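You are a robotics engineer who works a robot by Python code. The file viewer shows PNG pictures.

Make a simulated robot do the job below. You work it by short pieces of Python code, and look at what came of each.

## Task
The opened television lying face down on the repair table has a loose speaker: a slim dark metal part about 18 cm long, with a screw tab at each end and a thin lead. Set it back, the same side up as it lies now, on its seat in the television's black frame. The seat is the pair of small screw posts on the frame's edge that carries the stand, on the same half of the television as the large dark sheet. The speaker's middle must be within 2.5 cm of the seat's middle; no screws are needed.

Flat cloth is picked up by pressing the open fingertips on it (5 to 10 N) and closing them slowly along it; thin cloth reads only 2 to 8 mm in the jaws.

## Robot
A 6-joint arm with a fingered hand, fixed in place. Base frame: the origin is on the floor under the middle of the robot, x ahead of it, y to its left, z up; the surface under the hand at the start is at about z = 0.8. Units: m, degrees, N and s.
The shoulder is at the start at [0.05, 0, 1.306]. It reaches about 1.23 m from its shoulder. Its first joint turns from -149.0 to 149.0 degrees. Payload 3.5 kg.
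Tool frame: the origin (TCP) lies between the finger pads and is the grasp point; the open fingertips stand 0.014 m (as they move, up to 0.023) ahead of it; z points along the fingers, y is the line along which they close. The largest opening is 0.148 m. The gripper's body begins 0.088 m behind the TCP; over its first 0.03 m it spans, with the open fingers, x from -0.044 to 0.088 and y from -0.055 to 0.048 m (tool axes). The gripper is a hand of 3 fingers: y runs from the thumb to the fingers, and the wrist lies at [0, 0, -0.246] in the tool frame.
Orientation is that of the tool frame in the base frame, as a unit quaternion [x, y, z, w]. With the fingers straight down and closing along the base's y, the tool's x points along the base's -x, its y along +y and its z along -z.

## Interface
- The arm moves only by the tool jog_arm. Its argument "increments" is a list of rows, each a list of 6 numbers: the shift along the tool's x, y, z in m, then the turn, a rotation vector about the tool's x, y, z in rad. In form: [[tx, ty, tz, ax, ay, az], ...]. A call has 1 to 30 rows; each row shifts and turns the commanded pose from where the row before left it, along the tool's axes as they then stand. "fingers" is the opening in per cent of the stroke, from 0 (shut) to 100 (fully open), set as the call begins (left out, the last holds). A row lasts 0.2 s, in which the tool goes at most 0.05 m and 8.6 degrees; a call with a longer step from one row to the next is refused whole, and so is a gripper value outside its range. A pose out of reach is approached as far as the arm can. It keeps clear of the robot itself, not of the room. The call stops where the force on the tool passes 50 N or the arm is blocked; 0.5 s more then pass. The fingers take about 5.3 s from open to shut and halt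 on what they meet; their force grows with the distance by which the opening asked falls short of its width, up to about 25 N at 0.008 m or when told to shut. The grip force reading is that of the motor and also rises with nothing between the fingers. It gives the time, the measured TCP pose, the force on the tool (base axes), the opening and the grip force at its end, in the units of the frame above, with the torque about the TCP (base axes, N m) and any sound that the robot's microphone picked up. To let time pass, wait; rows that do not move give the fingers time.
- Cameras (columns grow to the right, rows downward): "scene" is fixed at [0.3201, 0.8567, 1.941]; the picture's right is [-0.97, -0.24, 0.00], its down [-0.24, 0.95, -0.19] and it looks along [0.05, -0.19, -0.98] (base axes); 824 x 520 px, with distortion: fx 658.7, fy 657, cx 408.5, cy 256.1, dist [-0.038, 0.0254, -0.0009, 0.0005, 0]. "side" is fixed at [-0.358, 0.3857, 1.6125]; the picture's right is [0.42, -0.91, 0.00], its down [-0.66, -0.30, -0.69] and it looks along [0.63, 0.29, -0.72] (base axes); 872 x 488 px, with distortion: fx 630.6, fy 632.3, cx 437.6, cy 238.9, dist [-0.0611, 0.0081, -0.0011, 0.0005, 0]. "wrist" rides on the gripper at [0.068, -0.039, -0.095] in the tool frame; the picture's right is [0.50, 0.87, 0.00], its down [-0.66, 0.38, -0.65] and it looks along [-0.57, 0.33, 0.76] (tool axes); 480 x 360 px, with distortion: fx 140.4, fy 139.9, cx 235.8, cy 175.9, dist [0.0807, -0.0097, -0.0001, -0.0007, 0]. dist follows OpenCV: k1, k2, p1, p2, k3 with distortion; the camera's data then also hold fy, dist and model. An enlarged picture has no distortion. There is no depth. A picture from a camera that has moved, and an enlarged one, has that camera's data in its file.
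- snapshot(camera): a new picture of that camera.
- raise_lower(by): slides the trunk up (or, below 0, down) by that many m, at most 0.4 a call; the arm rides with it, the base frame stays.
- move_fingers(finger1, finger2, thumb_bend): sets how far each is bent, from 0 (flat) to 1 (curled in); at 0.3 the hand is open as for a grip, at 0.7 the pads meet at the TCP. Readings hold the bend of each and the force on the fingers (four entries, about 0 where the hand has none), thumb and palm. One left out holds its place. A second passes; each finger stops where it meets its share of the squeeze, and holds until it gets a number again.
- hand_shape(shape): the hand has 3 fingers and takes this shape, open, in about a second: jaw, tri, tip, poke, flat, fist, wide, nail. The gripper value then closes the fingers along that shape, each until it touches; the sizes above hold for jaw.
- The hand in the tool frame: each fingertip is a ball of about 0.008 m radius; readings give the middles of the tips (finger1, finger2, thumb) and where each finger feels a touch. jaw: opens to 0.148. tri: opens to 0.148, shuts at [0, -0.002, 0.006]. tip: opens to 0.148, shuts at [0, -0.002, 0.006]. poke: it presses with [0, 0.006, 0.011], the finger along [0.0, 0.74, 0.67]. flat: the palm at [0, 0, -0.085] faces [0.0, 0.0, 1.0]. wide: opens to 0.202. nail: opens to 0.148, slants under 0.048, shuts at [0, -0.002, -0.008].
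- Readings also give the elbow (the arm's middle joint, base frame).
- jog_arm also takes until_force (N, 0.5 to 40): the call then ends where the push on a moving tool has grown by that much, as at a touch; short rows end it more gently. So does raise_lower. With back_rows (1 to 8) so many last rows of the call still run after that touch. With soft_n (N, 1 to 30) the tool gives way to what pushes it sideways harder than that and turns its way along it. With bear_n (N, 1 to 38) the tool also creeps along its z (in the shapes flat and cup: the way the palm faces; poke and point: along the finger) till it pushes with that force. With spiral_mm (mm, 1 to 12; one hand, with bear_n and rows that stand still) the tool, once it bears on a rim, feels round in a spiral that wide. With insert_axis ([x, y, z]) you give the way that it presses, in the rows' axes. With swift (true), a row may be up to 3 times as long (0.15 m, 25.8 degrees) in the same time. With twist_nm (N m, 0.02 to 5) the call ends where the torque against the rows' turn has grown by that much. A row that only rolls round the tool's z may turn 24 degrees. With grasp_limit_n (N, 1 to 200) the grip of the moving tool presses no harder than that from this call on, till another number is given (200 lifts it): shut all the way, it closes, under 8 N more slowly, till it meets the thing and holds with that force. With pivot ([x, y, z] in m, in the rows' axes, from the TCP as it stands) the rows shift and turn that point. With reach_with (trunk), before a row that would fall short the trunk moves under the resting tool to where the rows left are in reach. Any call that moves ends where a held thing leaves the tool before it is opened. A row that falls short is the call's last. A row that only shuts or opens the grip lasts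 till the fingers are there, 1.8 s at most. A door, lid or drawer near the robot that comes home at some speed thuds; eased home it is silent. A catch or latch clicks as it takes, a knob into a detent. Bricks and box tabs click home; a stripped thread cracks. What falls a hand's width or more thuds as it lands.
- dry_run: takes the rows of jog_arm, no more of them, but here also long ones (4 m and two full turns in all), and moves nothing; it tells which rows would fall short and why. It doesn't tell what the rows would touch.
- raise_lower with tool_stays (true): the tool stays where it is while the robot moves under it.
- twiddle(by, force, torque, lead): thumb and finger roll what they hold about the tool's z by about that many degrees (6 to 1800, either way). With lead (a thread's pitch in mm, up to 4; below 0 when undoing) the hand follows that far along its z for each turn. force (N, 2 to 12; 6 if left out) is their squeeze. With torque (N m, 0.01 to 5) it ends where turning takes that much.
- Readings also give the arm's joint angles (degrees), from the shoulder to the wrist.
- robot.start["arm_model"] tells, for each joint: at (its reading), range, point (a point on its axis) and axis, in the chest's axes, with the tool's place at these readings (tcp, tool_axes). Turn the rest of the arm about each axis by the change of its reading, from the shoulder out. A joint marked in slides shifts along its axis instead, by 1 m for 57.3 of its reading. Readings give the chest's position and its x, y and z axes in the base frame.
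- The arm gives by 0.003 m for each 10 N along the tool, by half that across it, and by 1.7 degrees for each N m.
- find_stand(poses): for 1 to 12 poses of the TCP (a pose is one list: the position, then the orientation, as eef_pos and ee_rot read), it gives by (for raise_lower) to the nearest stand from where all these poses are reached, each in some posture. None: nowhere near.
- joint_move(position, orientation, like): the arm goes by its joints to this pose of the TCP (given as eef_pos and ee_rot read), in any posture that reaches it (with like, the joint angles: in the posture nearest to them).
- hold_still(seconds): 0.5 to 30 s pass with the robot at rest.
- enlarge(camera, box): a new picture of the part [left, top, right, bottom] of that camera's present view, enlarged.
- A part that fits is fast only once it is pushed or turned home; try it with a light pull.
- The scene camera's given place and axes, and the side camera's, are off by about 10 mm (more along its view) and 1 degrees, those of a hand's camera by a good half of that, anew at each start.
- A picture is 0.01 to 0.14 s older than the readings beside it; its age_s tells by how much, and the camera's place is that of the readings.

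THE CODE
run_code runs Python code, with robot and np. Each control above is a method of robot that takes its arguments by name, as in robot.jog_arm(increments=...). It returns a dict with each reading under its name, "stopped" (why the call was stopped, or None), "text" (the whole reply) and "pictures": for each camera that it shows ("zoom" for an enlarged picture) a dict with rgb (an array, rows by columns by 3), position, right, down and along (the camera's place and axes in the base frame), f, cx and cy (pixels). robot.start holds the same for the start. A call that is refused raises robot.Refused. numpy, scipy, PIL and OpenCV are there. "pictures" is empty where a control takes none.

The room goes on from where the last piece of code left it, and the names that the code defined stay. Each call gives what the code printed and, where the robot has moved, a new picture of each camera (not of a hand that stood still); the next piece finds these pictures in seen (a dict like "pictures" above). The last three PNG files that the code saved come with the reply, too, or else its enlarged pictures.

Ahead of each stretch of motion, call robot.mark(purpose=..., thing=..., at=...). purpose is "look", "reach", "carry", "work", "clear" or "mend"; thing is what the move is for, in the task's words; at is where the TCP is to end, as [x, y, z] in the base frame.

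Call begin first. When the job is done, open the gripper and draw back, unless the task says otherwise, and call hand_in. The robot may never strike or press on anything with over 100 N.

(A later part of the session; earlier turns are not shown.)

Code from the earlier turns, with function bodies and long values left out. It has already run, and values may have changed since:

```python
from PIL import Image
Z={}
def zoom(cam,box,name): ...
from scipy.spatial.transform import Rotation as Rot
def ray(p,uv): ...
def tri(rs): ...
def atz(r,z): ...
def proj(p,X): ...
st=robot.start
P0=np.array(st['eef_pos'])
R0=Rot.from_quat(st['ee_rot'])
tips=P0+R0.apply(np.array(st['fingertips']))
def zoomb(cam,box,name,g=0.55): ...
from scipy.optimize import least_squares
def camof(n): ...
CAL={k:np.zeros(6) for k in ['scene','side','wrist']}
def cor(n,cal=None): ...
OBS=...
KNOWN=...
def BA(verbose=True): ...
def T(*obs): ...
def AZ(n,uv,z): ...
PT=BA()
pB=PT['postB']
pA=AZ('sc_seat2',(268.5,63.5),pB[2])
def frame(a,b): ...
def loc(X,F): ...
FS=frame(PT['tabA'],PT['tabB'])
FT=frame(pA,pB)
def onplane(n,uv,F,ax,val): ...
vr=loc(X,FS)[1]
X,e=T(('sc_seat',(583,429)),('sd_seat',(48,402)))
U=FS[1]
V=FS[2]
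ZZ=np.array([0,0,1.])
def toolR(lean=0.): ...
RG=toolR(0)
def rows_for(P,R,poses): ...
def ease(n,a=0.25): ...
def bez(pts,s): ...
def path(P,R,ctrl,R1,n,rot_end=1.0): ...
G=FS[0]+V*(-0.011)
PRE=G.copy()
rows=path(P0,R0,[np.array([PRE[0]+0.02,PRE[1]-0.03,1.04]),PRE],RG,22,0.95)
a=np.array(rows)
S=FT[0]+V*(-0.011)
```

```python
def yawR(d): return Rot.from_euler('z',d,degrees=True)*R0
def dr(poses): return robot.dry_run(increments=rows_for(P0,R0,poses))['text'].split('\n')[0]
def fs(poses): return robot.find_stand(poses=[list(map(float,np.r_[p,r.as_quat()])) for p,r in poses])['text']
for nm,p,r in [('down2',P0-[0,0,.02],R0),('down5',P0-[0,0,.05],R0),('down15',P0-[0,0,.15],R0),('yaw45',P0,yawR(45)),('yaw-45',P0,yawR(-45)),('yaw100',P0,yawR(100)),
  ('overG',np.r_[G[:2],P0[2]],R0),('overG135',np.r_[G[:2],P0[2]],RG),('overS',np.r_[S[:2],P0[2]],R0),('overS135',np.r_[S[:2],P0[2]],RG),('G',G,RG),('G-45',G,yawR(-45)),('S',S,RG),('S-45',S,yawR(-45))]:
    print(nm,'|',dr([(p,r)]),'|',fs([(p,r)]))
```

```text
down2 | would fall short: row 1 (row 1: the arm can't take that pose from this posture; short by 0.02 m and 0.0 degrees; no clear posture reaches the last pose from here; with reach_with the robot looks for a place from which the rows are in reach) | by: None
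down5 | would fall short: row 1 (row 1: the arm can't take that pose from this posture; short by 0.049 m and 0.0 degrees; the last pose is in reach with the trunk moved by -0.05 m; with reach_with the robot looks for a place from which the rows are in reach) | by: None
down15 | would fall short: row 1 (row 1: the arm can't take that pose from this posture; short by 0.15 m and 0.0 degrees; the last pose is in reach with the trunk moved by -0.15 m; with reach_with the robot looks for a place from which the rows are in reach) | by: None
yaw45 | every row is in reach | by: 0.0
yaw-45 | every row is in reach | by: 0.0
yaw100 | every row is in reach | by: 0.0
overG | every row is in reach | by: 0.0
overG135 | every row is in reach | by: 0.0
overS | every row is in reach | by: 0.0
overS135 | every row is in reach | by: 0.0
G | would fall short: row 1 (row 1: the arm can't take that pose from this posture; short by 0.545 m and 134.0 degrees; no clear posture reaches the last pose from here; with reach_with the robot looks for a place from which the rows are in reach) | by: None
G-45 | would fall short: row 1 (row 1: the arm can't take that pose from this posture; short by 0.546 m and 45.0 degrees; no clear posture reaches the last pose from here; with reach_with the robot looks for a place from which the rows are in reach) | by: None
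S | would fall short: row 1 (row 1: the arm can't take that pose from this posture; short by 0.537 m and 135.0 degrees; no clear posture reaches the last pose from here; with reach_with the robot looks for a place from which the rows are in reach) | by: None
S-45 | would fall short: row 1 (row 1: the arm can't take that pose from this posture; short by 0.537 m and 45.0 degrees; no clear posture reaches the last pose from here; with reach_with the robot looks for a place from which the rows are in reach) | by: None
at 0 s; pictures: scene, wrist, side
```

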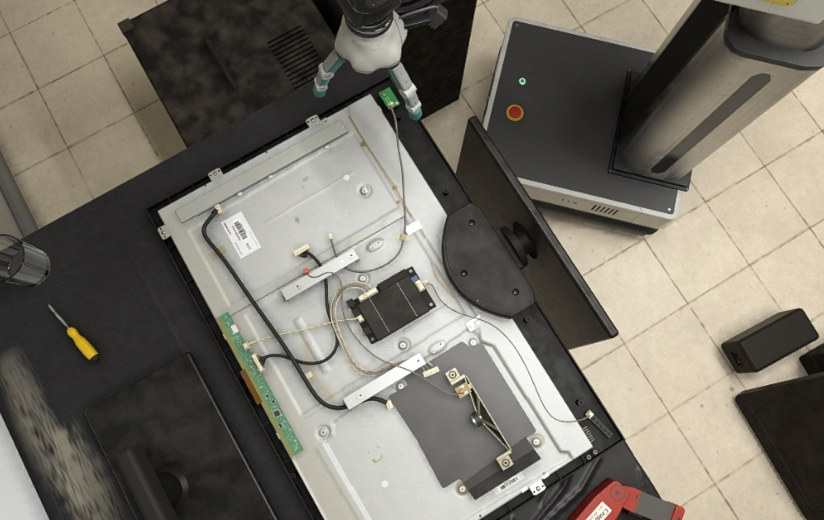

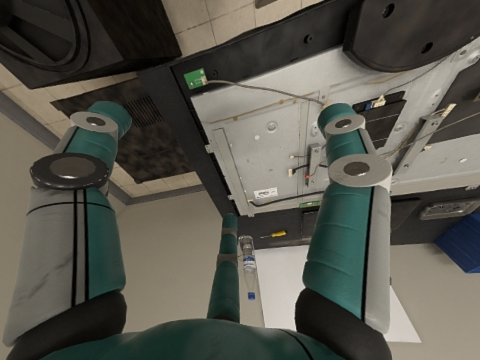

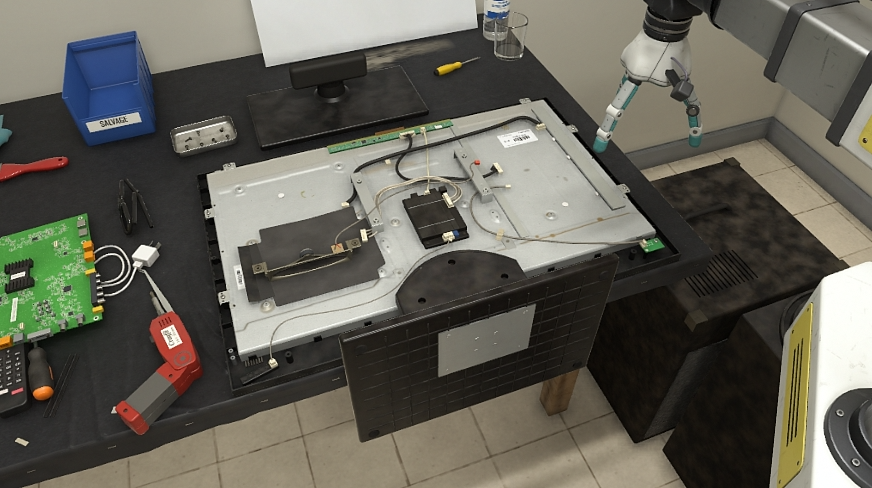

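```python
print(dr([(np.r_[G[:2],P0[2]-0.2],RG)]));print(dr([(np.r_[S[:2],P0[2]-0.25],RG)]))
OV=np.r_[G[:2],P0[2]]
rows=path(P0,R0,[OV],RG,21)
t=robot.dry_run(increments=rows)['text'];print(t)
assert t.startswith('every row')
robot.mark(purpose='reach',thing='speaker',at=list(map(float,G)))
r=robot.jog_arm(increments=rows,fingers=48);print(r['text'])
r1=r
if not r['stopped']:
    r=robot.raise_lower(by=float(0.91-r['eef_pos'][2]));print(r['text'])
    zoomb('side',[230,150,400,300],'sd_1',0.7)
    zoomb('scene',[400,340,600,500],'sc_1',0.7)
    zoomb('wrist',[110,20,370,215],'w_1',0.7)
```

```text
would fall short: row 1 (row 1: the arm can't take that pose from this posture; short by 0.548 m and 135.0 degrees; the last pose is in reach with the trunk moved by -0.2 m; with reach_with the robot looks for a place from which the rows are in reach)
would fall short: row 1 (row 1: the arm can't take that pose from this posture; short by 0.551 m and 135.0 degrees; the last pose is in reach with the trunk moved by -0.25 m; with reach_with the robot looks for a place from which the rows are in reach)
every row is in reach
fingertips at the last pose, as now bent (base frame): [[0.202, 0.776, 1.054], [0.102, 0.877, 1.053], [0.239, 0.913, 1.054]]
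time_s: 4.8
eef_pos: [0.1812, 0.8563, 1.0613]
ee_rot: [0.925, -0.381, 0.002, 0.002]
force: [-0.2, 0.3, 0.6]
wrist_torque: [0.0, -0.02, 0.04]
grip_width: 0.0711
finger_force: 0.1
shape: jaw
bend: [0.51, 0.51, 0.51]
finger forces: [0.0, 0.0, 0.0, 0.0, 0.1, 0.0]
fingertips: [[0.0371, 0.022, 0.0065], [-0.0364, 0.022, 0.0058], [0.0003, -0.0425, 0.0058]]
joint angles: [-81.4, 0.0, 12.2, 12.2, -0.2, -90.2, -143.8]
elbow: [0.1643, 0.7574, 1.3065]
joints allow a turn about the tool's z of: [310.0, -20.0]
trunk travel left (down, up): [-0.821, 0.149]
chest position: [-0.0002, 0.001, 1.3061]
chest axes: [[1.0, 0.0, 0.0], [0.0, 1.0, -0.0002], [0.0, 0.0002, 1.0]]
time_s: 7.0
eef_pos: [0.1801, 0.8549, 0.9087]
ee_rot: [0.924, -0.382, 0.002, 0.002]
force: [0.8, -0.2, 1.1]
wrist_torque: [0.0, 0.01, -0.01]
grip_width: 0.0711
finger_force: 0.0
shape: jaw
bend: [0.51, 0.51, 0.51]
finger forces: [0.0, 0.0, 0.1, 0.1, 0.1, 0.0]
fingertips: [[0.0371, 0.022, 0.0065], [-0.0364, 0.022, 0.0058], [0.0003, -0.0425, 0.0058]]
joint angles: [-81.4, 0.0, 12.2, 12.2, -0.1, -90.1, -143.7]
elbow: [0.1643, 0.7552, 1.1564]
trunk travel left (down, up): [-0.67, 0.3]
chest position: [0.0007, 0.0002, 1.1542]
chest axes: [[1.0, 0.0, 0.0], [0.0, 1.0, -0.0003], [0.0, 0.0003, 1.0]]
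sd_1 (487, 872, 3) {'position': array([-0.358 ,  0.3857,  1.6125]), 'right': array([ 0.416 , -0.9094,  0.    ]), 'down': array([-0.6574, -0.3008, -0.6909]), 'along': array([ 0.6283,  0.2874, -0.723 ]), 'f': 2037.8, 'cx': 834.9, 'cy': 288.4, 'age_s': 0.02}
sc_1 (517, 824, 3) {'position': array([0.3201, 0.8567, 1.941 ]), 'right': array([-0.9708, -0.2398,  0.    ]), 'down': array([-0.2352,  0.9525, -0.1933]), 'along': array([ 0.0463, -0.1877, -0.9811]), 'f': 2099.3, 'cx': 118.2, 'cy': -268.5, 'age_s': 0.024}
w_1 (358, 480, 3) {'position': array([0.2552, 0.8342, 1.0042]), 'right': array([-0.2571, -0.9664,  0.0021]), 'down': array([-0.7324,  0.1963,  0.6519]), 'along': array([-0.6305,  0.166 , -0.7583]), 'f': 272.8, 'cx': 232.5, 'cy': 282.5, 'age_s': 0.047}
at 7 s; pictures: scene, wrist, side, sd_1.png, sc_1.png, w_1.png
```

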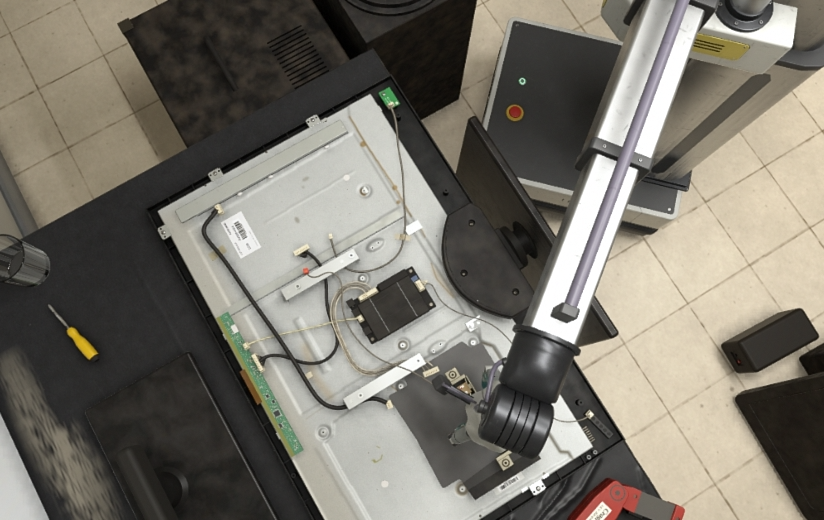

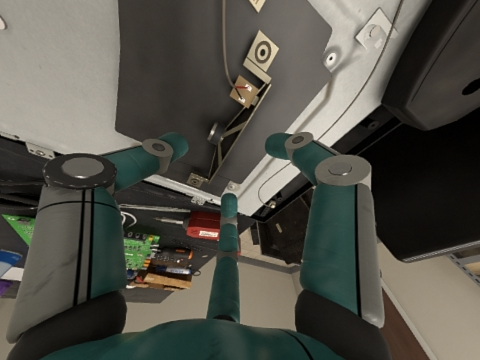

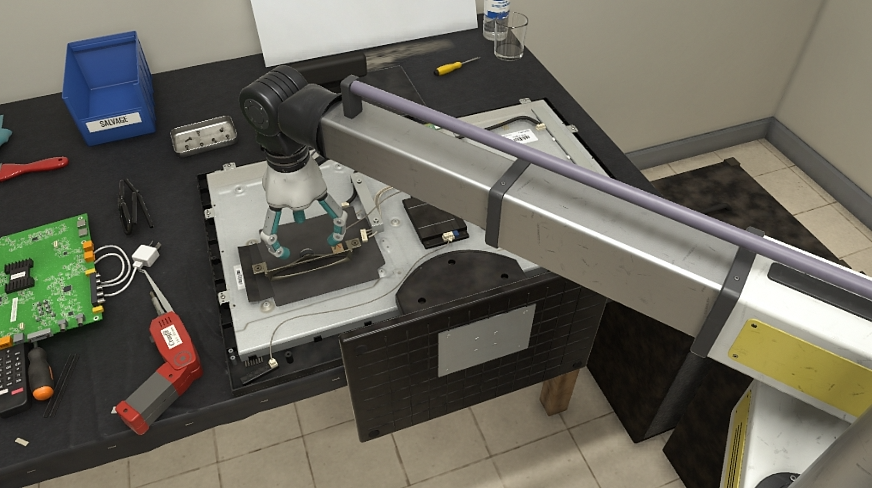

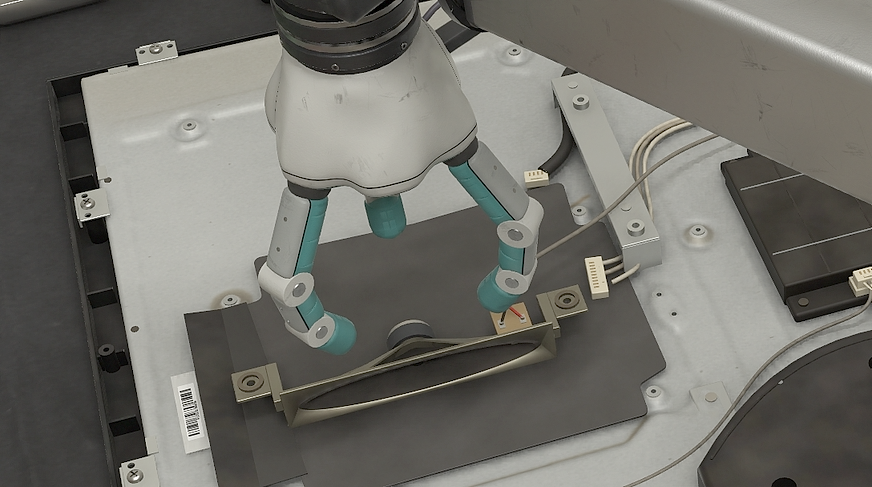

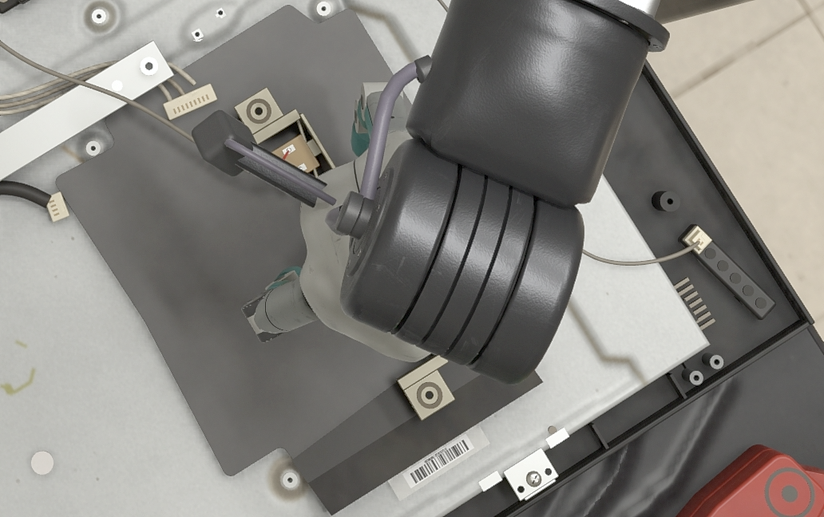

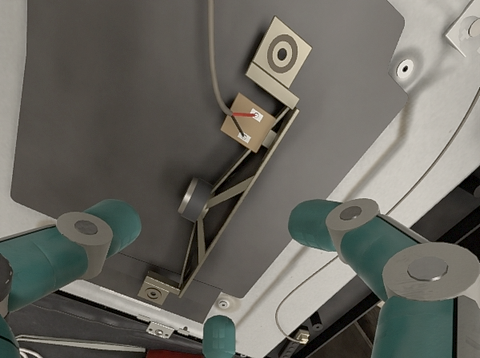

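```python
def pose(r): return np.array(r['eef_pos']),Rot.from_quat(r['ee_rot'])
def tipsof(r):
    P,R=pose(r);return P+R.apply(np.array(r['fingertips']))
t1=tipsof(r);Z['w_1f']=seen['wrist']
print(proj(cor('sd_1'),t1),proj(cor('w_1'),t1))
for k in ['tabA','tabB','boss3','boss1']: print(k,proj(cor('w_1'),PT[k]))
print('posts',proj(cor('w_1f'),np.array([pA,pB])))
zoomb('side',[255,190,355,270],'sd_1b',0.7)
zoomb('wrist',[140,100,310,225],'w_1b',0.7)
zoomb('wrist',[250,70,450,220],'w_1c',0.45)
for n in ['w_1b','w_1c']:
    im=Image.open(n+'.png');im.resize((im.width*2,im.height*2),Image.LANCZOS).save(n+'.png')
print(proj(cor('sd_1b'),t1),2*proj(cor('w_1b'),t1))
```

```text
[[490.1343 300.9385]
 [336.9093 340.4475]
 [385.3478 230.5362]] [[306.75   222.2424]
 [221.2817 324.9665]
 [124.816  222.5527]]
tabA [[282.4924  45.1129]]
tabB [[152.5917 291.5785]]
boss3 [[406.7304  61.4205]]
boss1 [[223.7513 303.0618]]
posts [[374.7554 122.7823]
 [280.4661 198.084 ]]
sd_1b (487, 872, 3) {'position': array([-0.358 ,  0.3857,  1.6125]), 'right': array([ 0.416 , -0.9094,  0.    ]), 'down': array([-0.6574, -0.3008, -0.6909]), 'along': array([ 0.6283,  0.2874, -0.723 ]), 'f': 3830.7, 'cx': 1245.0, 'cy': 297.4, 'age_s': 0.02}
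w_1b (358, 480, 3) {'position': array([0.2552, 0.8342, 1.0042]), 'right': array([-0.2571, -0.9664,  0.0021]), 'down': array([-0.7324,  0.1963,  0.6519]), 'along': array([-0.6305,  0.166 , -0.7583]), 'f': 407.9, 'cx': 268.7, 'cy': 216.5, 'age_s': 0.047}
w_1c (358, 480, 3) {'position': array([0.2552, 0.8342, 1.0042]), 'right': array([-0.2571, -0.9664,  0.0021]), 'down': array([-0.7324,  0.1963,  0.6519]), 'along': array([-0.6305,  0.166 , -0.7583]), 'f': 344.7, 'cx': -12.5, 'cy': 250.6, 'age_s': 0.047}
[[596.9021 320.9701]
 [308.8665 395.24  ]
 [399.9221 188.6264]] [[759.4424 252.8015]
 [503.8522 559.9947]
 [215.3742 253.7294]]
at 7 s; pictures: sd_1b.png, w_1b.png, w_1c.png
```

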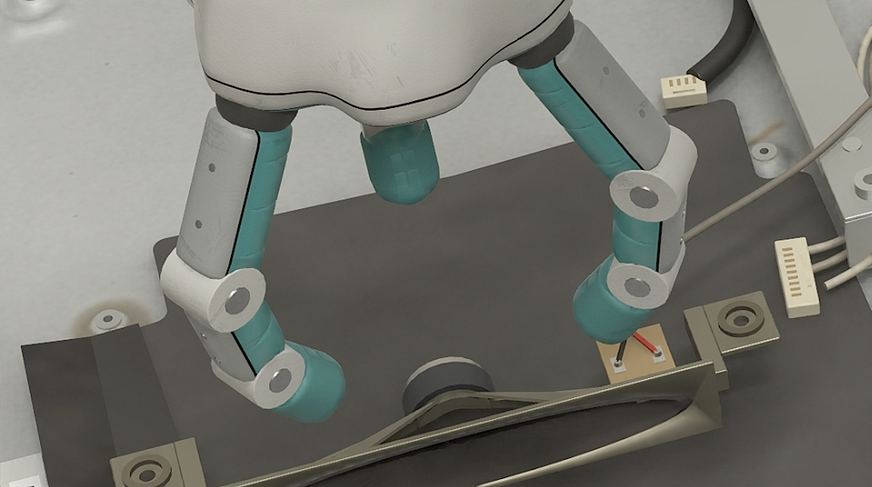

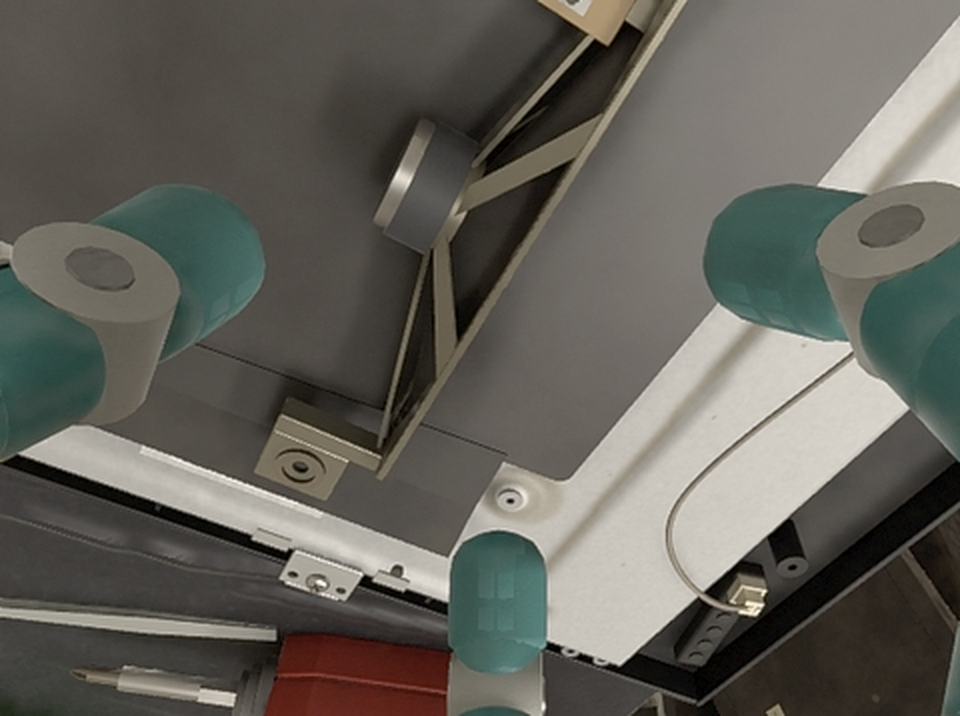

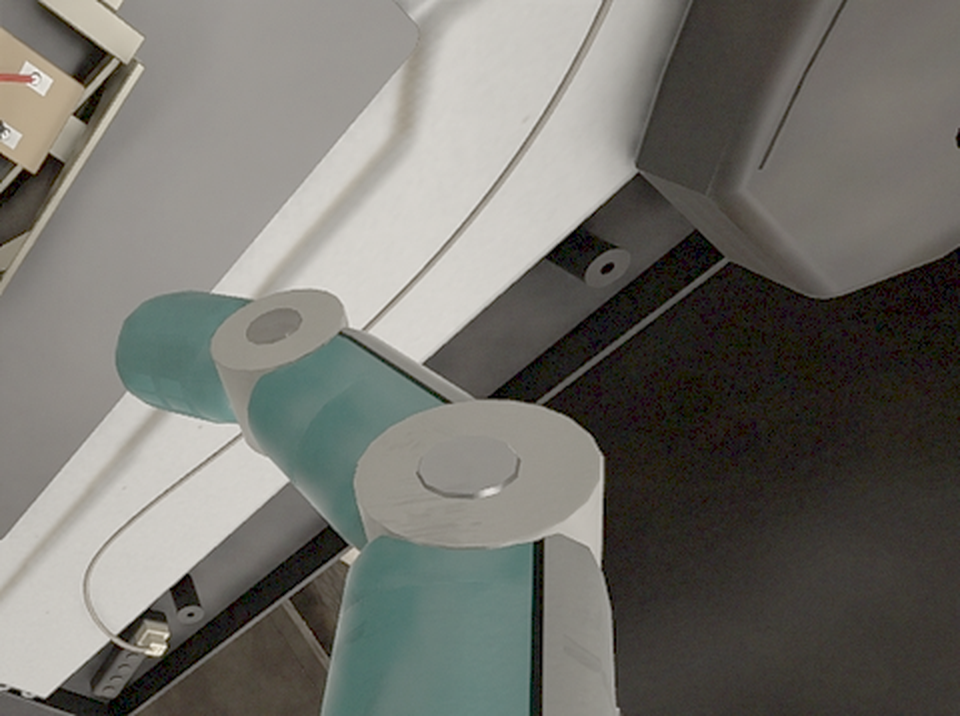

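```python
h=lambda x,y:((x-0.5)/2,(y-0.5)/2)
OBS['tabA'].append(('w_1',(282,54)));OBS['tabB'].append(('w_1b',h(301,467)))
OBS['boss3'].append(('w_1',(405,69)));OBS['boss1'].append(('w_1b',h(510,498)))
OBS['postB'].append(('w_1b',h(792,567)))
OBS['postA']=[('sc_seat2',(268.5,63.5)),('w_1c',h(608,268))]
OBS['rimA']=[('sc_spk2',(354,88)),('sd_spk2',(837,127)),('w_1c',h(141,64))]
OBS['rimB']=[('sc_spk',(507,370)),('sd_spk2',(95,321)),('w_1b',h(380,478))]
OBS['solder']=[('sc_spk2',(327,159)),('sd_spk2',(759,115)),('w_1c',h(36,78))]
KNOWN+=[(t1[0],'sd_1b',(603,314),4),(t1[1],'sd_1b',(314,391),4),(t1[2],'sd_1b',(405,176),4),
        (t1[0],'w_1b',h(762,256),2.5),(t1[1],'w_1b',h(498,573),2.5),(t1[2],'w_1b',h(204,256),2.5)]
PT=BA()
FS=frame(PT['tabA'],PT['tabB']);FT=frame(PT['postA'],PT['postB']);print(FS,FT,np.linalg.norm(PT['tabA']-PT['tabB']),np.linalg.norm(PT['postA']-PT['postB']))
print('rim',loc(PT['rimA'],FS),loc(PT['rimB'],FS))
vr=(loc(PT['rimA'],FS)[1]+loc(PT['rimB'],FS)[1])/2
print('rim bottom',onplane('sd_spk2',(126,416),FS,2,vr),onplane('sd_spk2',(852,221),FS,2,vr))
print('magnet',[loc(AZ('sc_spk2',q,PT['tabA'][2]-0.008),FS) for q in [(375,343),(424,422),(384,332),(410,318),(461,403)]])
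print('magnet top',onplane('sd_spk2',(450,121),FS,2,0.0098))
print('tips',[loc(t,FS) for t in t1],loc(pose(r)[0],FS))
X,e=T(('sc_spk',(808,355)),('sd_seat2',(50,235)));print('chassis corner',loc(X,FT),e)
X,e=T(('sc_seat',(583,429)),('sd_seat',(48,402)));print('frame corner',loc(X,FT),e)
print('post bottom',onplane('sd_seat2',(405,283),FT,2,0))
X=T(('sc_stand',(560,466)),('sd_stand',(128,232)))[0];print('stand',loc(X,FT),[loc(AZ('sc_seat2',q,X[2]-0.003),FT) for q in [(538,2),(628,136)]])
```

```text
{'scene': array([ 0.0049,  0.0013,  0.004 ,  0.0109,  0.0069, -0.0092]), 'side': array([ 0.0005, -0.0051,  0.0033, -0.0021,  0.0033, -0.0024]), 'wrist': array([ 0.0061,  0.0002,  0.0029, -0.0019,  0.006 ,  0.    ])} 13.772686438862479
tabA [0.244  0.808  0.8509] [0.0004 0.0004 0.001 ]
tabB [0.1297 0.922  0.8508] [0.0006 0.0006 0.0009]
postB [0.0255 0.7991 0.8263] [0.0006 0.0006 0.0009]
boss1 [0.0858 0.8794 0.8317] [0.0006 0.0006 0.0009]
boss2 [0.1854 0.9798 0.8311] [0.0007 0.0007 0.0012]
boss3 [0.222  0.7474 0.8318] [0.0004 0.0004 0.0009]
red [0.5227 0.7014 0.8509] [0.0008 0.0007 0.0016]
br1a [0.3039 0.8    0.8539] [0.0005 0.0005 0.0012]
br1b [0.3802 0.8766 0.8538] [0.0006 0.0007 0.0015]
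br2a [0.4555 0.6575 0.8533] [0.0007 0.0006 0.0015]
br2b [0.5282 0.7309 0.8529] [0.0009 0.0007 0.0018]
boss4 [0.3352 0.7803 0.8312] [0.0006 0.0006 0.0013]
boss5 [0.4296 0.6874 0.8309] [0.0007 0.0006 0.0015]
clip [0.5925 0.4291 0.8279] [0.0014 0.0012 0.0029]
gscrew [0.4817 0.3497 0.83  ] [0.0011 0.0009 0.0018]
postD [0.4462 0.3808 0.8259] [0.001  0.0008 0.0017]
postA [0.1398 0.6851 0.8259] [0.0006 0.0007 0.0016]
rimA [0.2229 0.8044 0.8563] [0.0004 0.0004 0.0009]
rimB [0.1263 0.901  0.8566] [0.0006 0.0006 0.0009]
solder [0.2246 0.823  0.8495] [0.0004 0.0004 0.001 ]
('known', 'sc_hand', array([-2.7966, -1.305 ]))
('known', 'sc_hand', array([ 2.0219, -2.0218]))
('known', 'sd_hand', array([ 0.8059, -2.2934]))
('known', 'sd_hand', array([-1.9677, -0.848 ]))
('known', 'sd_1b', array([-1.242 , -1.6844]))
('known', 'sd_1b', array([ 0.5957, -5.4572]))
('known', 'sd_1b', array([0.7373, 3.6986]))
('known', 'w_1b', array([-2.426 ,  1.9088]))
('known', 'w_1b', array([ 1.0078, -3.6441]))
('known', 'w_1b', array([3.0997, 1.1635]))
(array([0.1868, 0.865 , 0.8508]), array([ 0.7085, -0.7058,  0.    ]), array([ 0.7058,  0.7085, -0.    ])) (array([0.0826, 0.7421, 0.8261]), array([ 0.708 , -0.7062,  0.    ]), array([ 0.7062,  0.708 , -0.    ])) 0.16142735546141268 0.1614372375021843
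rim [ 0.0683 -0.0175  0.8563] [-0.0683 -0.0172  0.8566]
rim bottom [-0.0677 -0.0174  0.8299] [ 0.0686 -0.0174  0.83  ]
magnet [array([0.0112, 0.01  , 0.8429]), array([-0.0116,  0.0096,  0.8429]), array([0.0123, 0.0066, 0.8429]), array([ 0.0118, -0.0009,  0.8429]), array([-0.0124, -0.0009,  0.8429])]
magnet top [0.0018 0.0098 0.8553]
tips [array([ 0.0395, -0.0339,  0.9024]), array([-0.034 , -0.0339,  0.9028]), array([0.0027, 0.0306, 0.9028])] [ 0.0023 -0.0119  0.9087]
chassis corner [-0.1488  0.0225  0.8303] [np.float64(0.00012271959216237282), np.float64(0.00012271959216237296)]
frame corner [-0.1689 -0.0301  0.8229] [np.float64(0.0001058443897335823), np.float64(0.00010584438973354054)]
post bottom [-0.081   0.      0.8076]
stand [-0.0071 -0.076   0.9388] [array([ 0.0515, -0.0672,  0.9358]), array([-0.0024, -0.0679,  0.9358])]
at 7 s; pictures: none, as the robot has not moved
```

```python
U=FS[1];V=FS[2];RG=toolR(0)
G=FS[0]+V*(-0.011);G[2]=0.8558
robot.mark(purpose='reach',thing='speaker',at=list(map(float,G)))
r=robot.raise_lower(by=float(G[2]-r['eef_pos'][2]),until_force=8);print(r['text'])
P,R=pose(r);print(loc(P,FS),[loc(t,FS) for t in tipsof(r)])
if not r['stopped'] and abs(P[2]-G[2])<0.002:
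    d=G-P;d[2]=0
    rows=rows_for(P,R,[(P+d,R)])+[[0]*6]*9
    r=robot.jog_arm(increments=rows,fingers=0,grasp_limit_n=10);print(r['text'])
    print(loc(pose(r)[0],FS),[loc(t,FS) for t in tipsof(r)])
zoomb('side',[240,205,380,305],'sd_2',0.7)
zoomb('wrist',[110,40,370,260],'w_2',0.7)
im=Image.open('w_2.png');im.resize((im.width*2,im.height*2),Image.LANCZOS).save('w_2.png')
```

```text
time_s: 10.8
eef_pos: [0.1809, 0.8556, 0.8563]
ee_rot: [0.924, -0.382, 0.002, 0.002]
force: [0.0, -0.5, -0.1]
wrist_torque: [0.01, -0.02, 0.03]
grip_width: 0.0711
finger_force: 0.2
shape: jaw
bend: [0.51, 0.51, 0.51]
finger forces: [0.0, 0.0, 0.0, 0.1, 0.0, 0.0]
fingertips: [[0.0371, 0.022, 0.0065], [-0.0364, 0.022, 0.0058], [0.0003, -0.0425, 0.0058]]
joint angles: [-81.4, 0.0, 12.2, 12.2, -0.1, -90.1, -143.7]
elbow: [0.1628, 0.7572, 1.104]
trunk travel left (down, up): [-0.617, 0.353]
chest position: [0.0002, -0.0, 1.1026]
chest axes: [[1.0, 0.0, 0.0], [0.0, 1.0, -0.0002], [0.0, 0.0002, 1.0]]
[ 0.0024 -0.0109  0.8563] [array([ 0.0395, -0.0329,  0.85  ]), array([-0.034 , -0.0328,  0.8504]), array([0.0028, 0.0316, 0.8504])]
time_s: 12.9
eef_pos: [0.1782, 0.8577, 0.8553]
ee_rot: [0.924, -0.382, 0.002, 0.002]
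force: [0.5, 0.5, -0.5]
mean force: [-0.17, 0.13, 0.35]
wrist_torque: [0.03, -0.04, 0.01]
grip_width: 0.0372
finger_force: 10.4
shape: jaw
bend: [0.64, 0.65, 0.59]
finger forces: [5.3, 5.2, 0.0, 0.0, 10.6, 0.0]
fingertips: [[0.0161, 0.0118, 0.0039], [-0.0157, 0.0131, 0.0033], [0.0005, -0.0282, 0.0064]]
touch: [[0.0165, 0.0067, 0.0037], [-0.0145, 0.0065, 0.0044], [0.0003, -0.0222, 0.0055]]
joint angles: [-81.5, 0.0, 12.2, 12.2, -0.1, -90.1, -143.6]
elbow: [0.1636, 0.761, 1.1028]
joints allow a turn about the tool's z of: [310.0, -20.0]
trunk travel left (down, up): [-0.617, 0.353]
chest position: [0.0002, -0.0, 1.1026]
chest axes: [[1.0, 0.0, 0.0], [0.0, 1.0, -0.0003], [0.0, 0.0003, 1.0]]
[-0.001  -0.0113  0.8553] [array([ 0.0151, -0.0231,  0.8515]), array([-0.0167, -0.0244,  0.8519]), array([-0.0004,  0.0169,  0.8488])]
sd_2 (487, 872, 3) {'position': array([-0.358 ,  0.3857,  1.6125]), 'right': array([ 0.416 , -0.9094,  0.    ]), 'down': array([-0.6574, -0.3008, -0.6909]), 'along': array([ 0.6283,  0.2874, -0.723 ]), 'f': 3059.3, 'cx': 1058.7, 'cy': 164.8, 'age_s': 0.023}
w_2 (358, 480, 3) {'position': array([0.2532, 0.8367, 0.9523]), 'right': array([-0.2573, -0.9663,  0.003 ]), 'down': array([-0.732 ,  0.1969,  0.6522]), 'along': array([-0.6309,  0.1656, -0.758 ]), 'f': 238.8, 'cx': 233.4, 'cy': 218.5, 'age_s': 0.05}
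at 13 s; pictures: scene, wrist, side, sd_2.png, w_2.png
```

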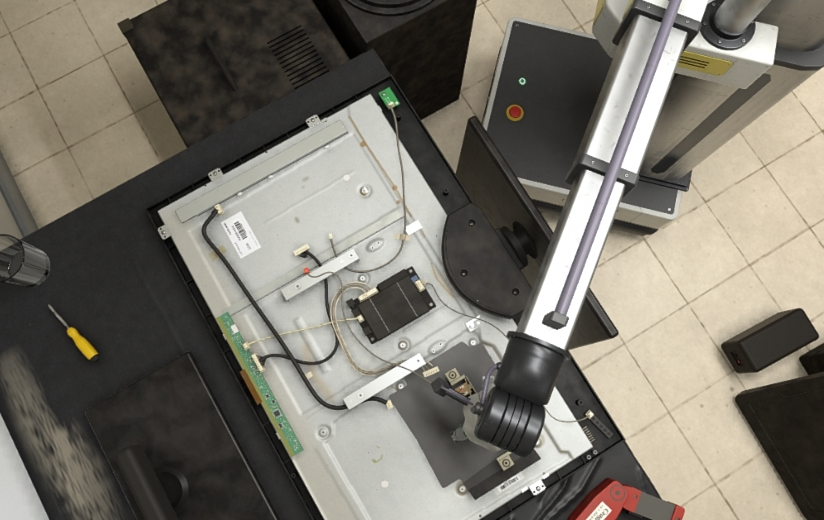

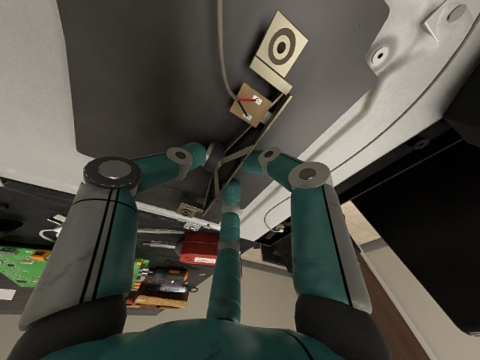

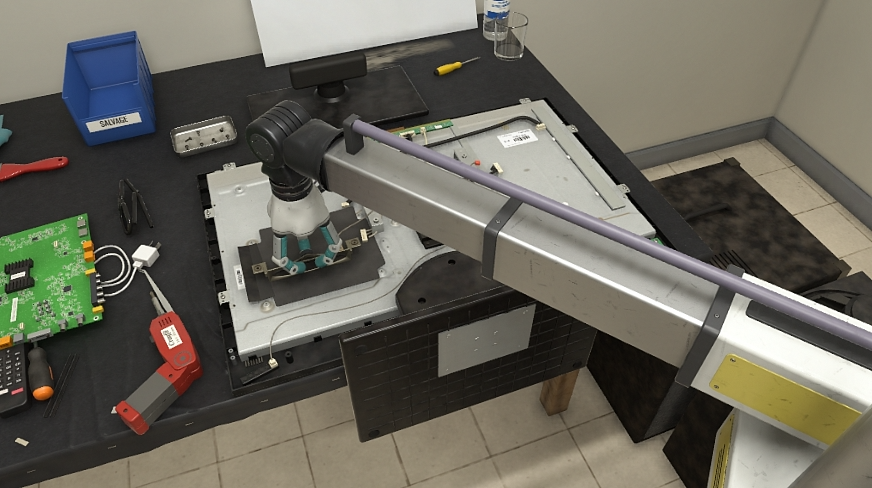

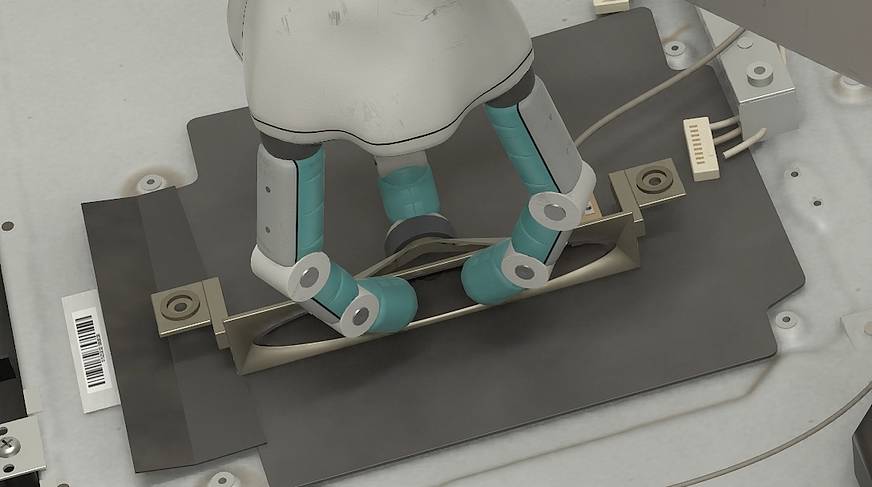

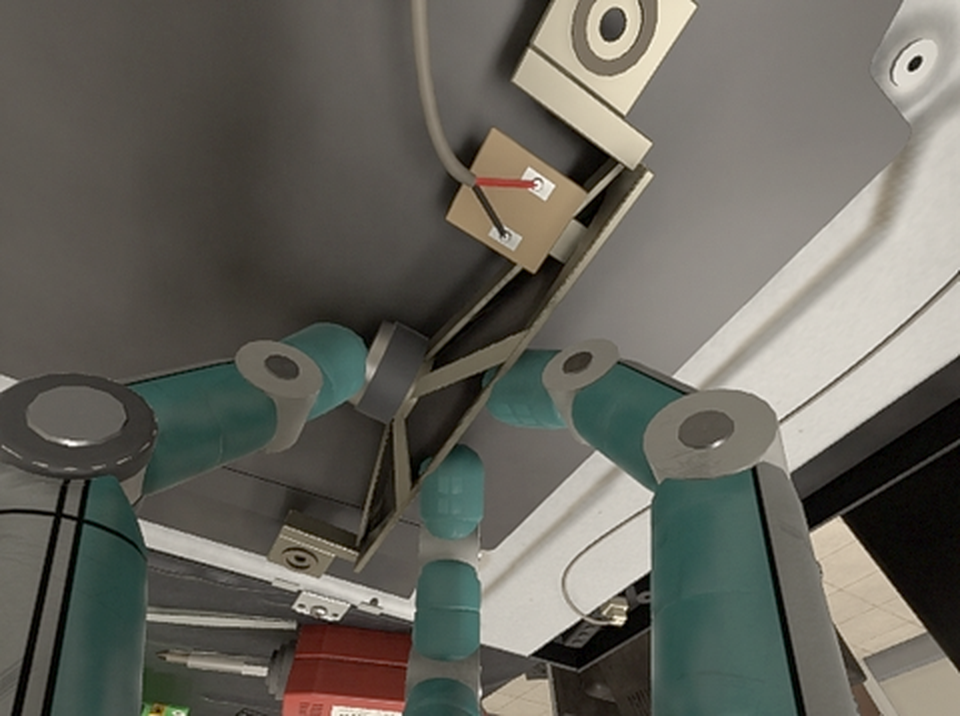

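```python
rg=r;PG,RGm=pose(rg)
S=FT[0]+FT[2]*(-0.0135);S[2]=0.840
robot.mark(purpose='carry',thing='speaker',at=list(map(float,S)))
r=robot.raise_lower(by=0.035);print(r['text'])
zoomb('side',[240,195,380,295],'sd_3',0.7)
zoomb('wrist',[90,0,390,230],'w_3',0.7)
im=Image.open('w_3.png');im.resize((im.width*2,im.height*2),Image.LANCZOS).save('w_3.png')
zoomb('scene',[290,255,560,490],'sc_3',0.8)
```

```text
time_s: 13.9
eef_pos: [0.1792, 0.8586, 0.8903]
ee_rot: [0.924, -0.382, 0.002, 0.002]
force: [-0.6, -0.2, -0.6]
wrist_torque: [-0.01, 0.0, 0.0]
grip_width: 0.0361
finger_force: 9.7
shape: jaw
bend: [0.65, 0.65, 0.59]
finger forces: [5.0, 5.1, 0.0, 0.0, 10.3, 0.0]
fingertips: [[0.0143, 0.0119, 0.0034], [-0.0143, 0.0122, 0.0027], [0.0005, -0.0282, 0.0064]]
touch: [[0.0148, 0.0061, 0.0046], [-0.0147, 0.0059, 0.0045], [-0.0001, -0.023, 0.0064]]
joint angles: [-81.5, 0.0, 12.3, 12.3, -0.1, -90.1, -143.6]
elbow: [0.1638, 0.7573, 1.1391]
trunk travel left (down, up): [-0.652, 0.318]
chest position: [0.0005, 0.0002, 1.1367]
chest axes: [[1.0, 0.0, 0.0], [0.0, 1.0, -0.0003], [0.0, 0.0003, 1.0]]
sd_3 (487, 872, 3) {'position': array([-0.358 ,  0.3857,  1.6125]), 'right': array([ 0.416 , -0.9094,  0.    ]), 'down': array([-0.6574, -0.3008, -0.6909]), 'along': array([ 0.6283,  0.2874, -0.723 ]), 'f': 3059.3, 'cx': 1058.7, 'cy': 213.3, 'age_s': 0.033}
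w_3 (358, 480, 3) {'position': array([0.2533, 0.837 , 0.9852]), 'right': array([-0.2566, -0.9665,  0.0031]), 'down': array([-0.7336,  0.1969,  0.6504]), 'along': array([-0.6293,  0.1646, -0.7596]), 'f': 233.4, 'cx': 233.7, 'cy': 269.1, 'age_s': 0.026}
sc_3 (517, 824, 3) {'position': array([0.3201, 0.8567, 1.941 ]), 'right': array([-0.9708, -0.2398,  0.    ]), 'down': array([-0.2352,  0.9525, -0.1933]), 'along': array([ 0.0463, -0.1877, -0.9811]), 'f': 1436.6, 'cx': 375.8, 'cy': 2.3, 'age_s': 0.037}
at 14 s; pictures: scene, wrist, side, sd_3.png, w_3.png, sc_3.png
```

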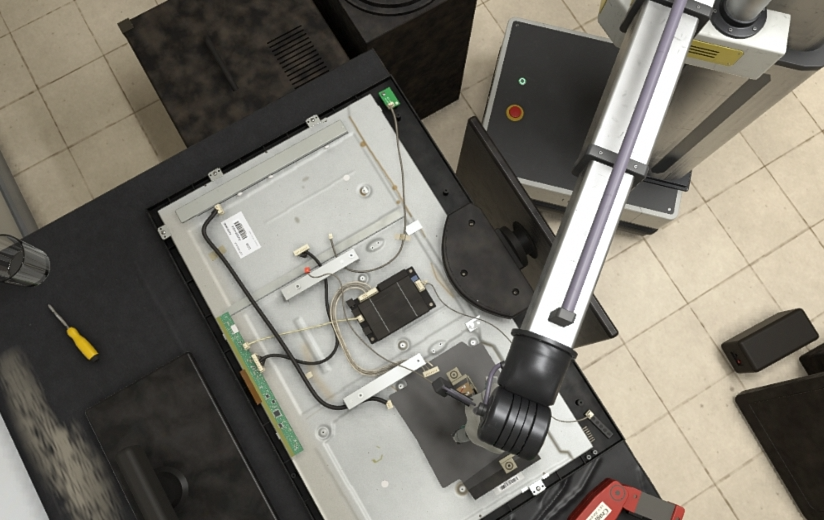

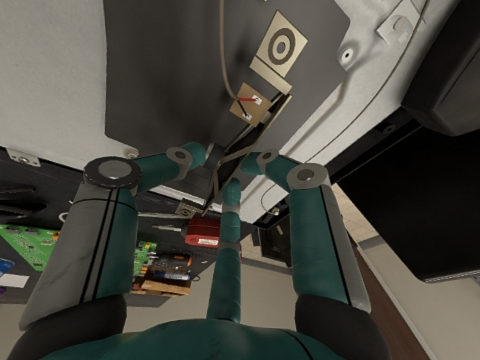

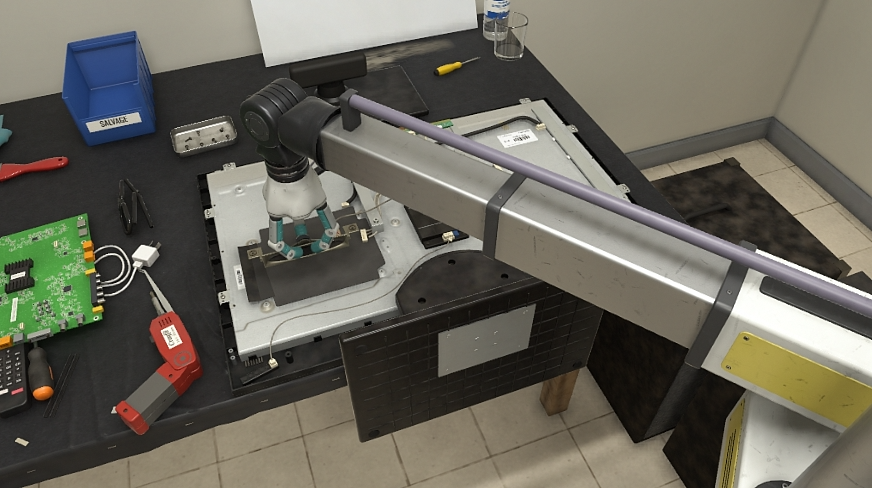

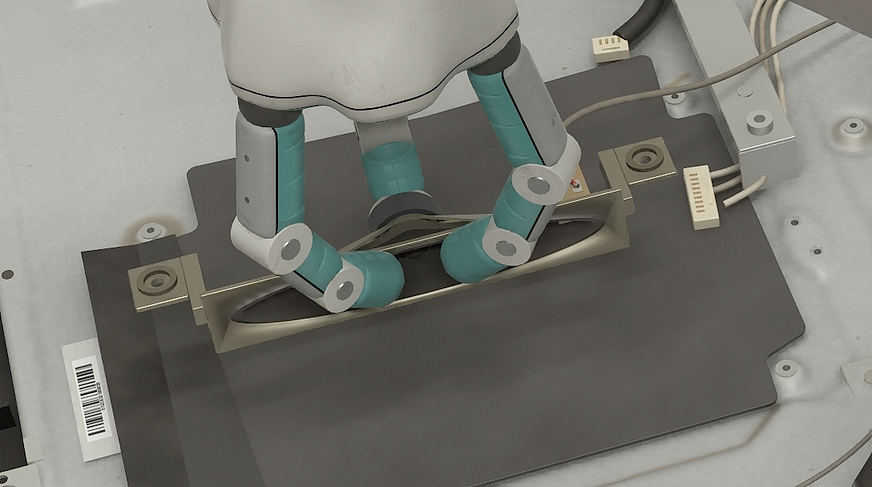

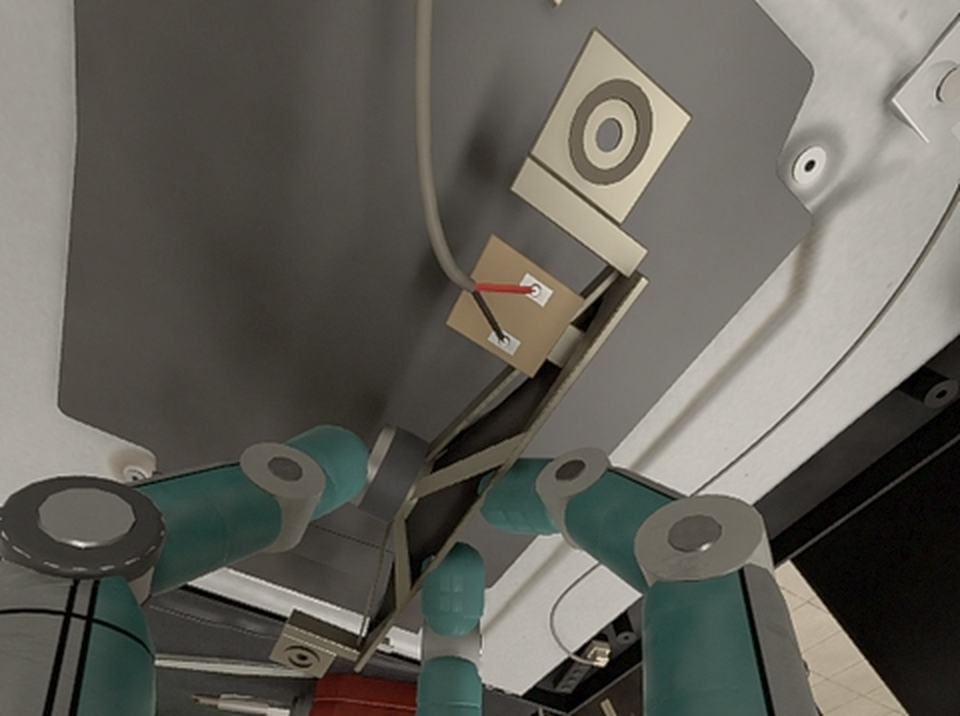

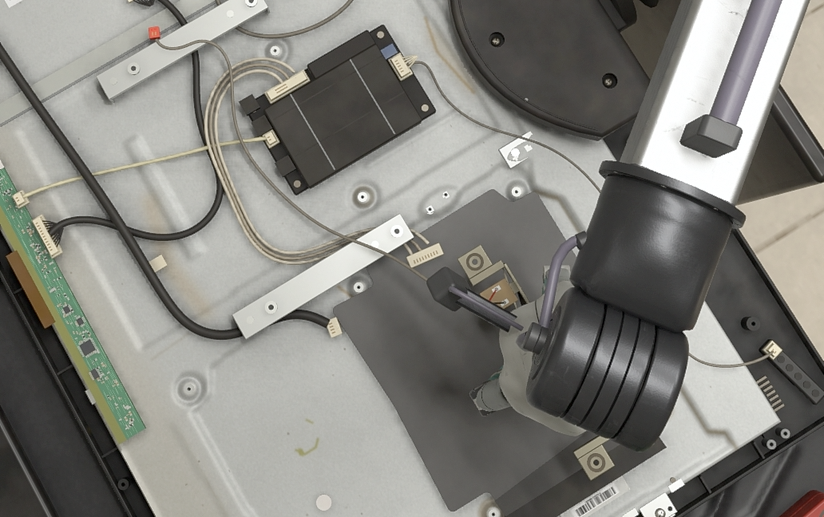

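```python
z0=FS[0][2]
M={k:loc(PT[k],FS)-[0,0,z0] for k in ['tabA','tabB','rimA','rimB','solder']}
M['botA']=np.array([0.0684,-0.0174,0.830-z0]);M['botB']=np.array([-0.068,-0.0174,0.830-z0])
BT=np.array([FT[1],FT[2],ZZ]).T
def fitspk(obs,x0):
    def res(x):
        R=Rot.from_rotvec(x[3:]);o=[]
        for k,n,uv in obs:
            X=np.r_[FT[0][:2],0]+BT@(x[:3]+R.apply(M[k]));o+=list(proj(cor(n),X)[0]-uv)
        return np.array(o)
    s=least_squares(res,np.r_[x0,0,0,0],x_scale=0.01)
    print('spk in seat frame',s.x[:3],'rot deg',np.degrees(s.x[3:]),'rms',np.sqrt(np.mean(s.fun**2)));return s.x
x3=fitspk([('tabA','sd_3',(644.5,159)),('tabB','sd_3',(157,282)),('rimA','sd_3',(620,188)),('rimB','sd_3',(202,295)),('botA','sd_3',(629,246)),('botB','sd_3',(218,354)),
 ('tabA','w_3',h(609,134)),('tabB','w_3',h(302,657)),('rimA','w_3',h(647,280)),('rimB','w_3',h(358,669)),('solder','w_3',h(536,290)),('tabA','sc_3',(475,261)),('tabB','sc_3',(595.5,462))],[0,.16,.885])
print('tcp',loc(pose(r)[0],FT),[loc(t,FT) for t in tipsof(r)])
print('check statics',2*proj(cor('w_3'),np.array([PT['boss3'],PT['postA'],PT['postB']])))
print('foot',loc(T(('sc_seat2',(195,60)),('w_1c',h(742,192)))[0],FT))
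```

```text
spk in seat frame [-0.0135  0.1614  0.8855] rot deg [-3.3013  0.0815  0.0887] rms 0.6142947957315452
tcp [-0.0139  0.1507  0.8903] [array([0.0004, 0.1388, 0.887 ]), array([-0.0282,  0.1385,  0.8876]), array([-0.0134,  0.1789,  0.8838])]
check statics [[810.2291 165.895 ]
 [942.6524 395.0789]
 [626.2983 639.918 ]]
foot [0.0966 0.0311 0.8635]
at 14 s; pictures: none, as the robot has not moved
```

```python
P,R=pose(r)
d=FT[1]*(0-x3[0])+FT[2]*(-0.0015-x3[1])
rows=path(P,R,[P+d],R,9)
t=robot.dry_run(increments=rows)['text'];print(t)
assert t.startswith('every row')
robot.mark(purpose='carry',thing='speaker',at=[float(P[0]+d[0]),float(P[1]+d[1]),0.84])
r=robot.jog_arm(increments=rows);print(r['text'])
print('tcp',loc(pose(r)[0],FT),[loc(t,FT) for t in tipsof(r)])
zoomb('side',[250,260,410,380],'sd_4',0.6)
zoomb('wrist',[90,0,390,230],'w_4',0.55)
im=Image.open('w_4.png');im.resize((im.width*2,im.height*2),Image.LANCZOS).save('w_4.png')
zoomb('scene',[490,285,640,430],'sc_4',0.6)
```

```text
every row is in reach
fingertips at the last pose, as now bent (base frame): [[0.074, 0.714, 0.887], [0.055, 0.734, 0.887], [0.093, 0.753, 0.884]]
time_s: 16.3
eef_pos: [0.0732, 0.7326, 0.8911]
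ee_rot: [0.924, -0.382, 0.002, 0.002]
force: [-0.3, 0.4, -0.2]
wrist_torque: [0.0, 0.01, 0.01]
grip_width: 0.0361
finger_force: 10.0
shape: jaw
bend: [0.65, 0.65, 0.59]
finger forces: [5.1, 5.1, 0.0, 0.0, 10.3, 0.0]
fingertips: [[0.0143, 0.0119, 0.0034], [-0.0143, 0.0122, 0.0027], [0.0005, -0.0282, 0.0064]]
touch: [[0.0147, 0.0058, 0.0036], [-0.0136, 0.006, 0.0037], [-0.0007, -0.0237, 0.0058]]
joint angles: [-88.2, 0.0, 8.4, 8.4, -0.1, -90.2, -136.9]
elbow: [0.0675, 0.6361, 1.1394]
joints allow a turn about the tool's z of: [300.0, -30.0]
trunk travel left (down, up): [-0.652, 0.318]
chest position: [0.0005, 0.0001, 1.1371]
chest axes: [[1.0, 0.0, 0.0], [0.0, 1.0, -0.0003], [0.0, 0.0003, 1.0]]
tcp [ 0.     -0.0134  0.8911] [array([ 0.0143, -0.0253,  0.8878]), array([-0.0143, -0.0256,  0.8884]), array([0.0005, 0.0148, 0.8846])]
sd_4 (487, 872, 3) {'position': array([-0.358 ,  0.3857,  1.6125]), 'right': array([ 0.416 , -0.9094,  0.    ]), 'down': array([-0.6574, -0.3008, -0.6909]), 'along': array([ 0.6283,  0.2874, -0.723 ]), 'f': 2539.3, 'cx': 872.9, 'cy': -85.0, 'age_s': 0.043}
w_4 (358, 480, 3) {'position': array([0.1478, 0.7128, 0.9859]), 'right': array([-0.2567, -0.9665,  0.0011]), 'down': array([-0.7331,  0.1954,  0.6515]), 'along': array([-0.6299,  0.1664, -0.7587]), 'f': 233.4, 'cx': 233.7, 'cy': 269.1, 'age_s': 0.037}
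sc_4 (517, 824, 3) {'position': array([0.3201, 0.8567, 1.941 ]), 'right': array([-0.9708, -0.2398,  0.    ]), 'down': array([-0.2352,  0.9525, -0.1933]), 'along': array([ 0.0463, -0.1877, -0.9811]), 'f': 2324.4, 'cx': -143.1, 'cy': -102.5, 'age_s': 0.048}
at 17 s; pictures: scene, wrist, side, sd_4.png, w_4.png, sc_4.png
```

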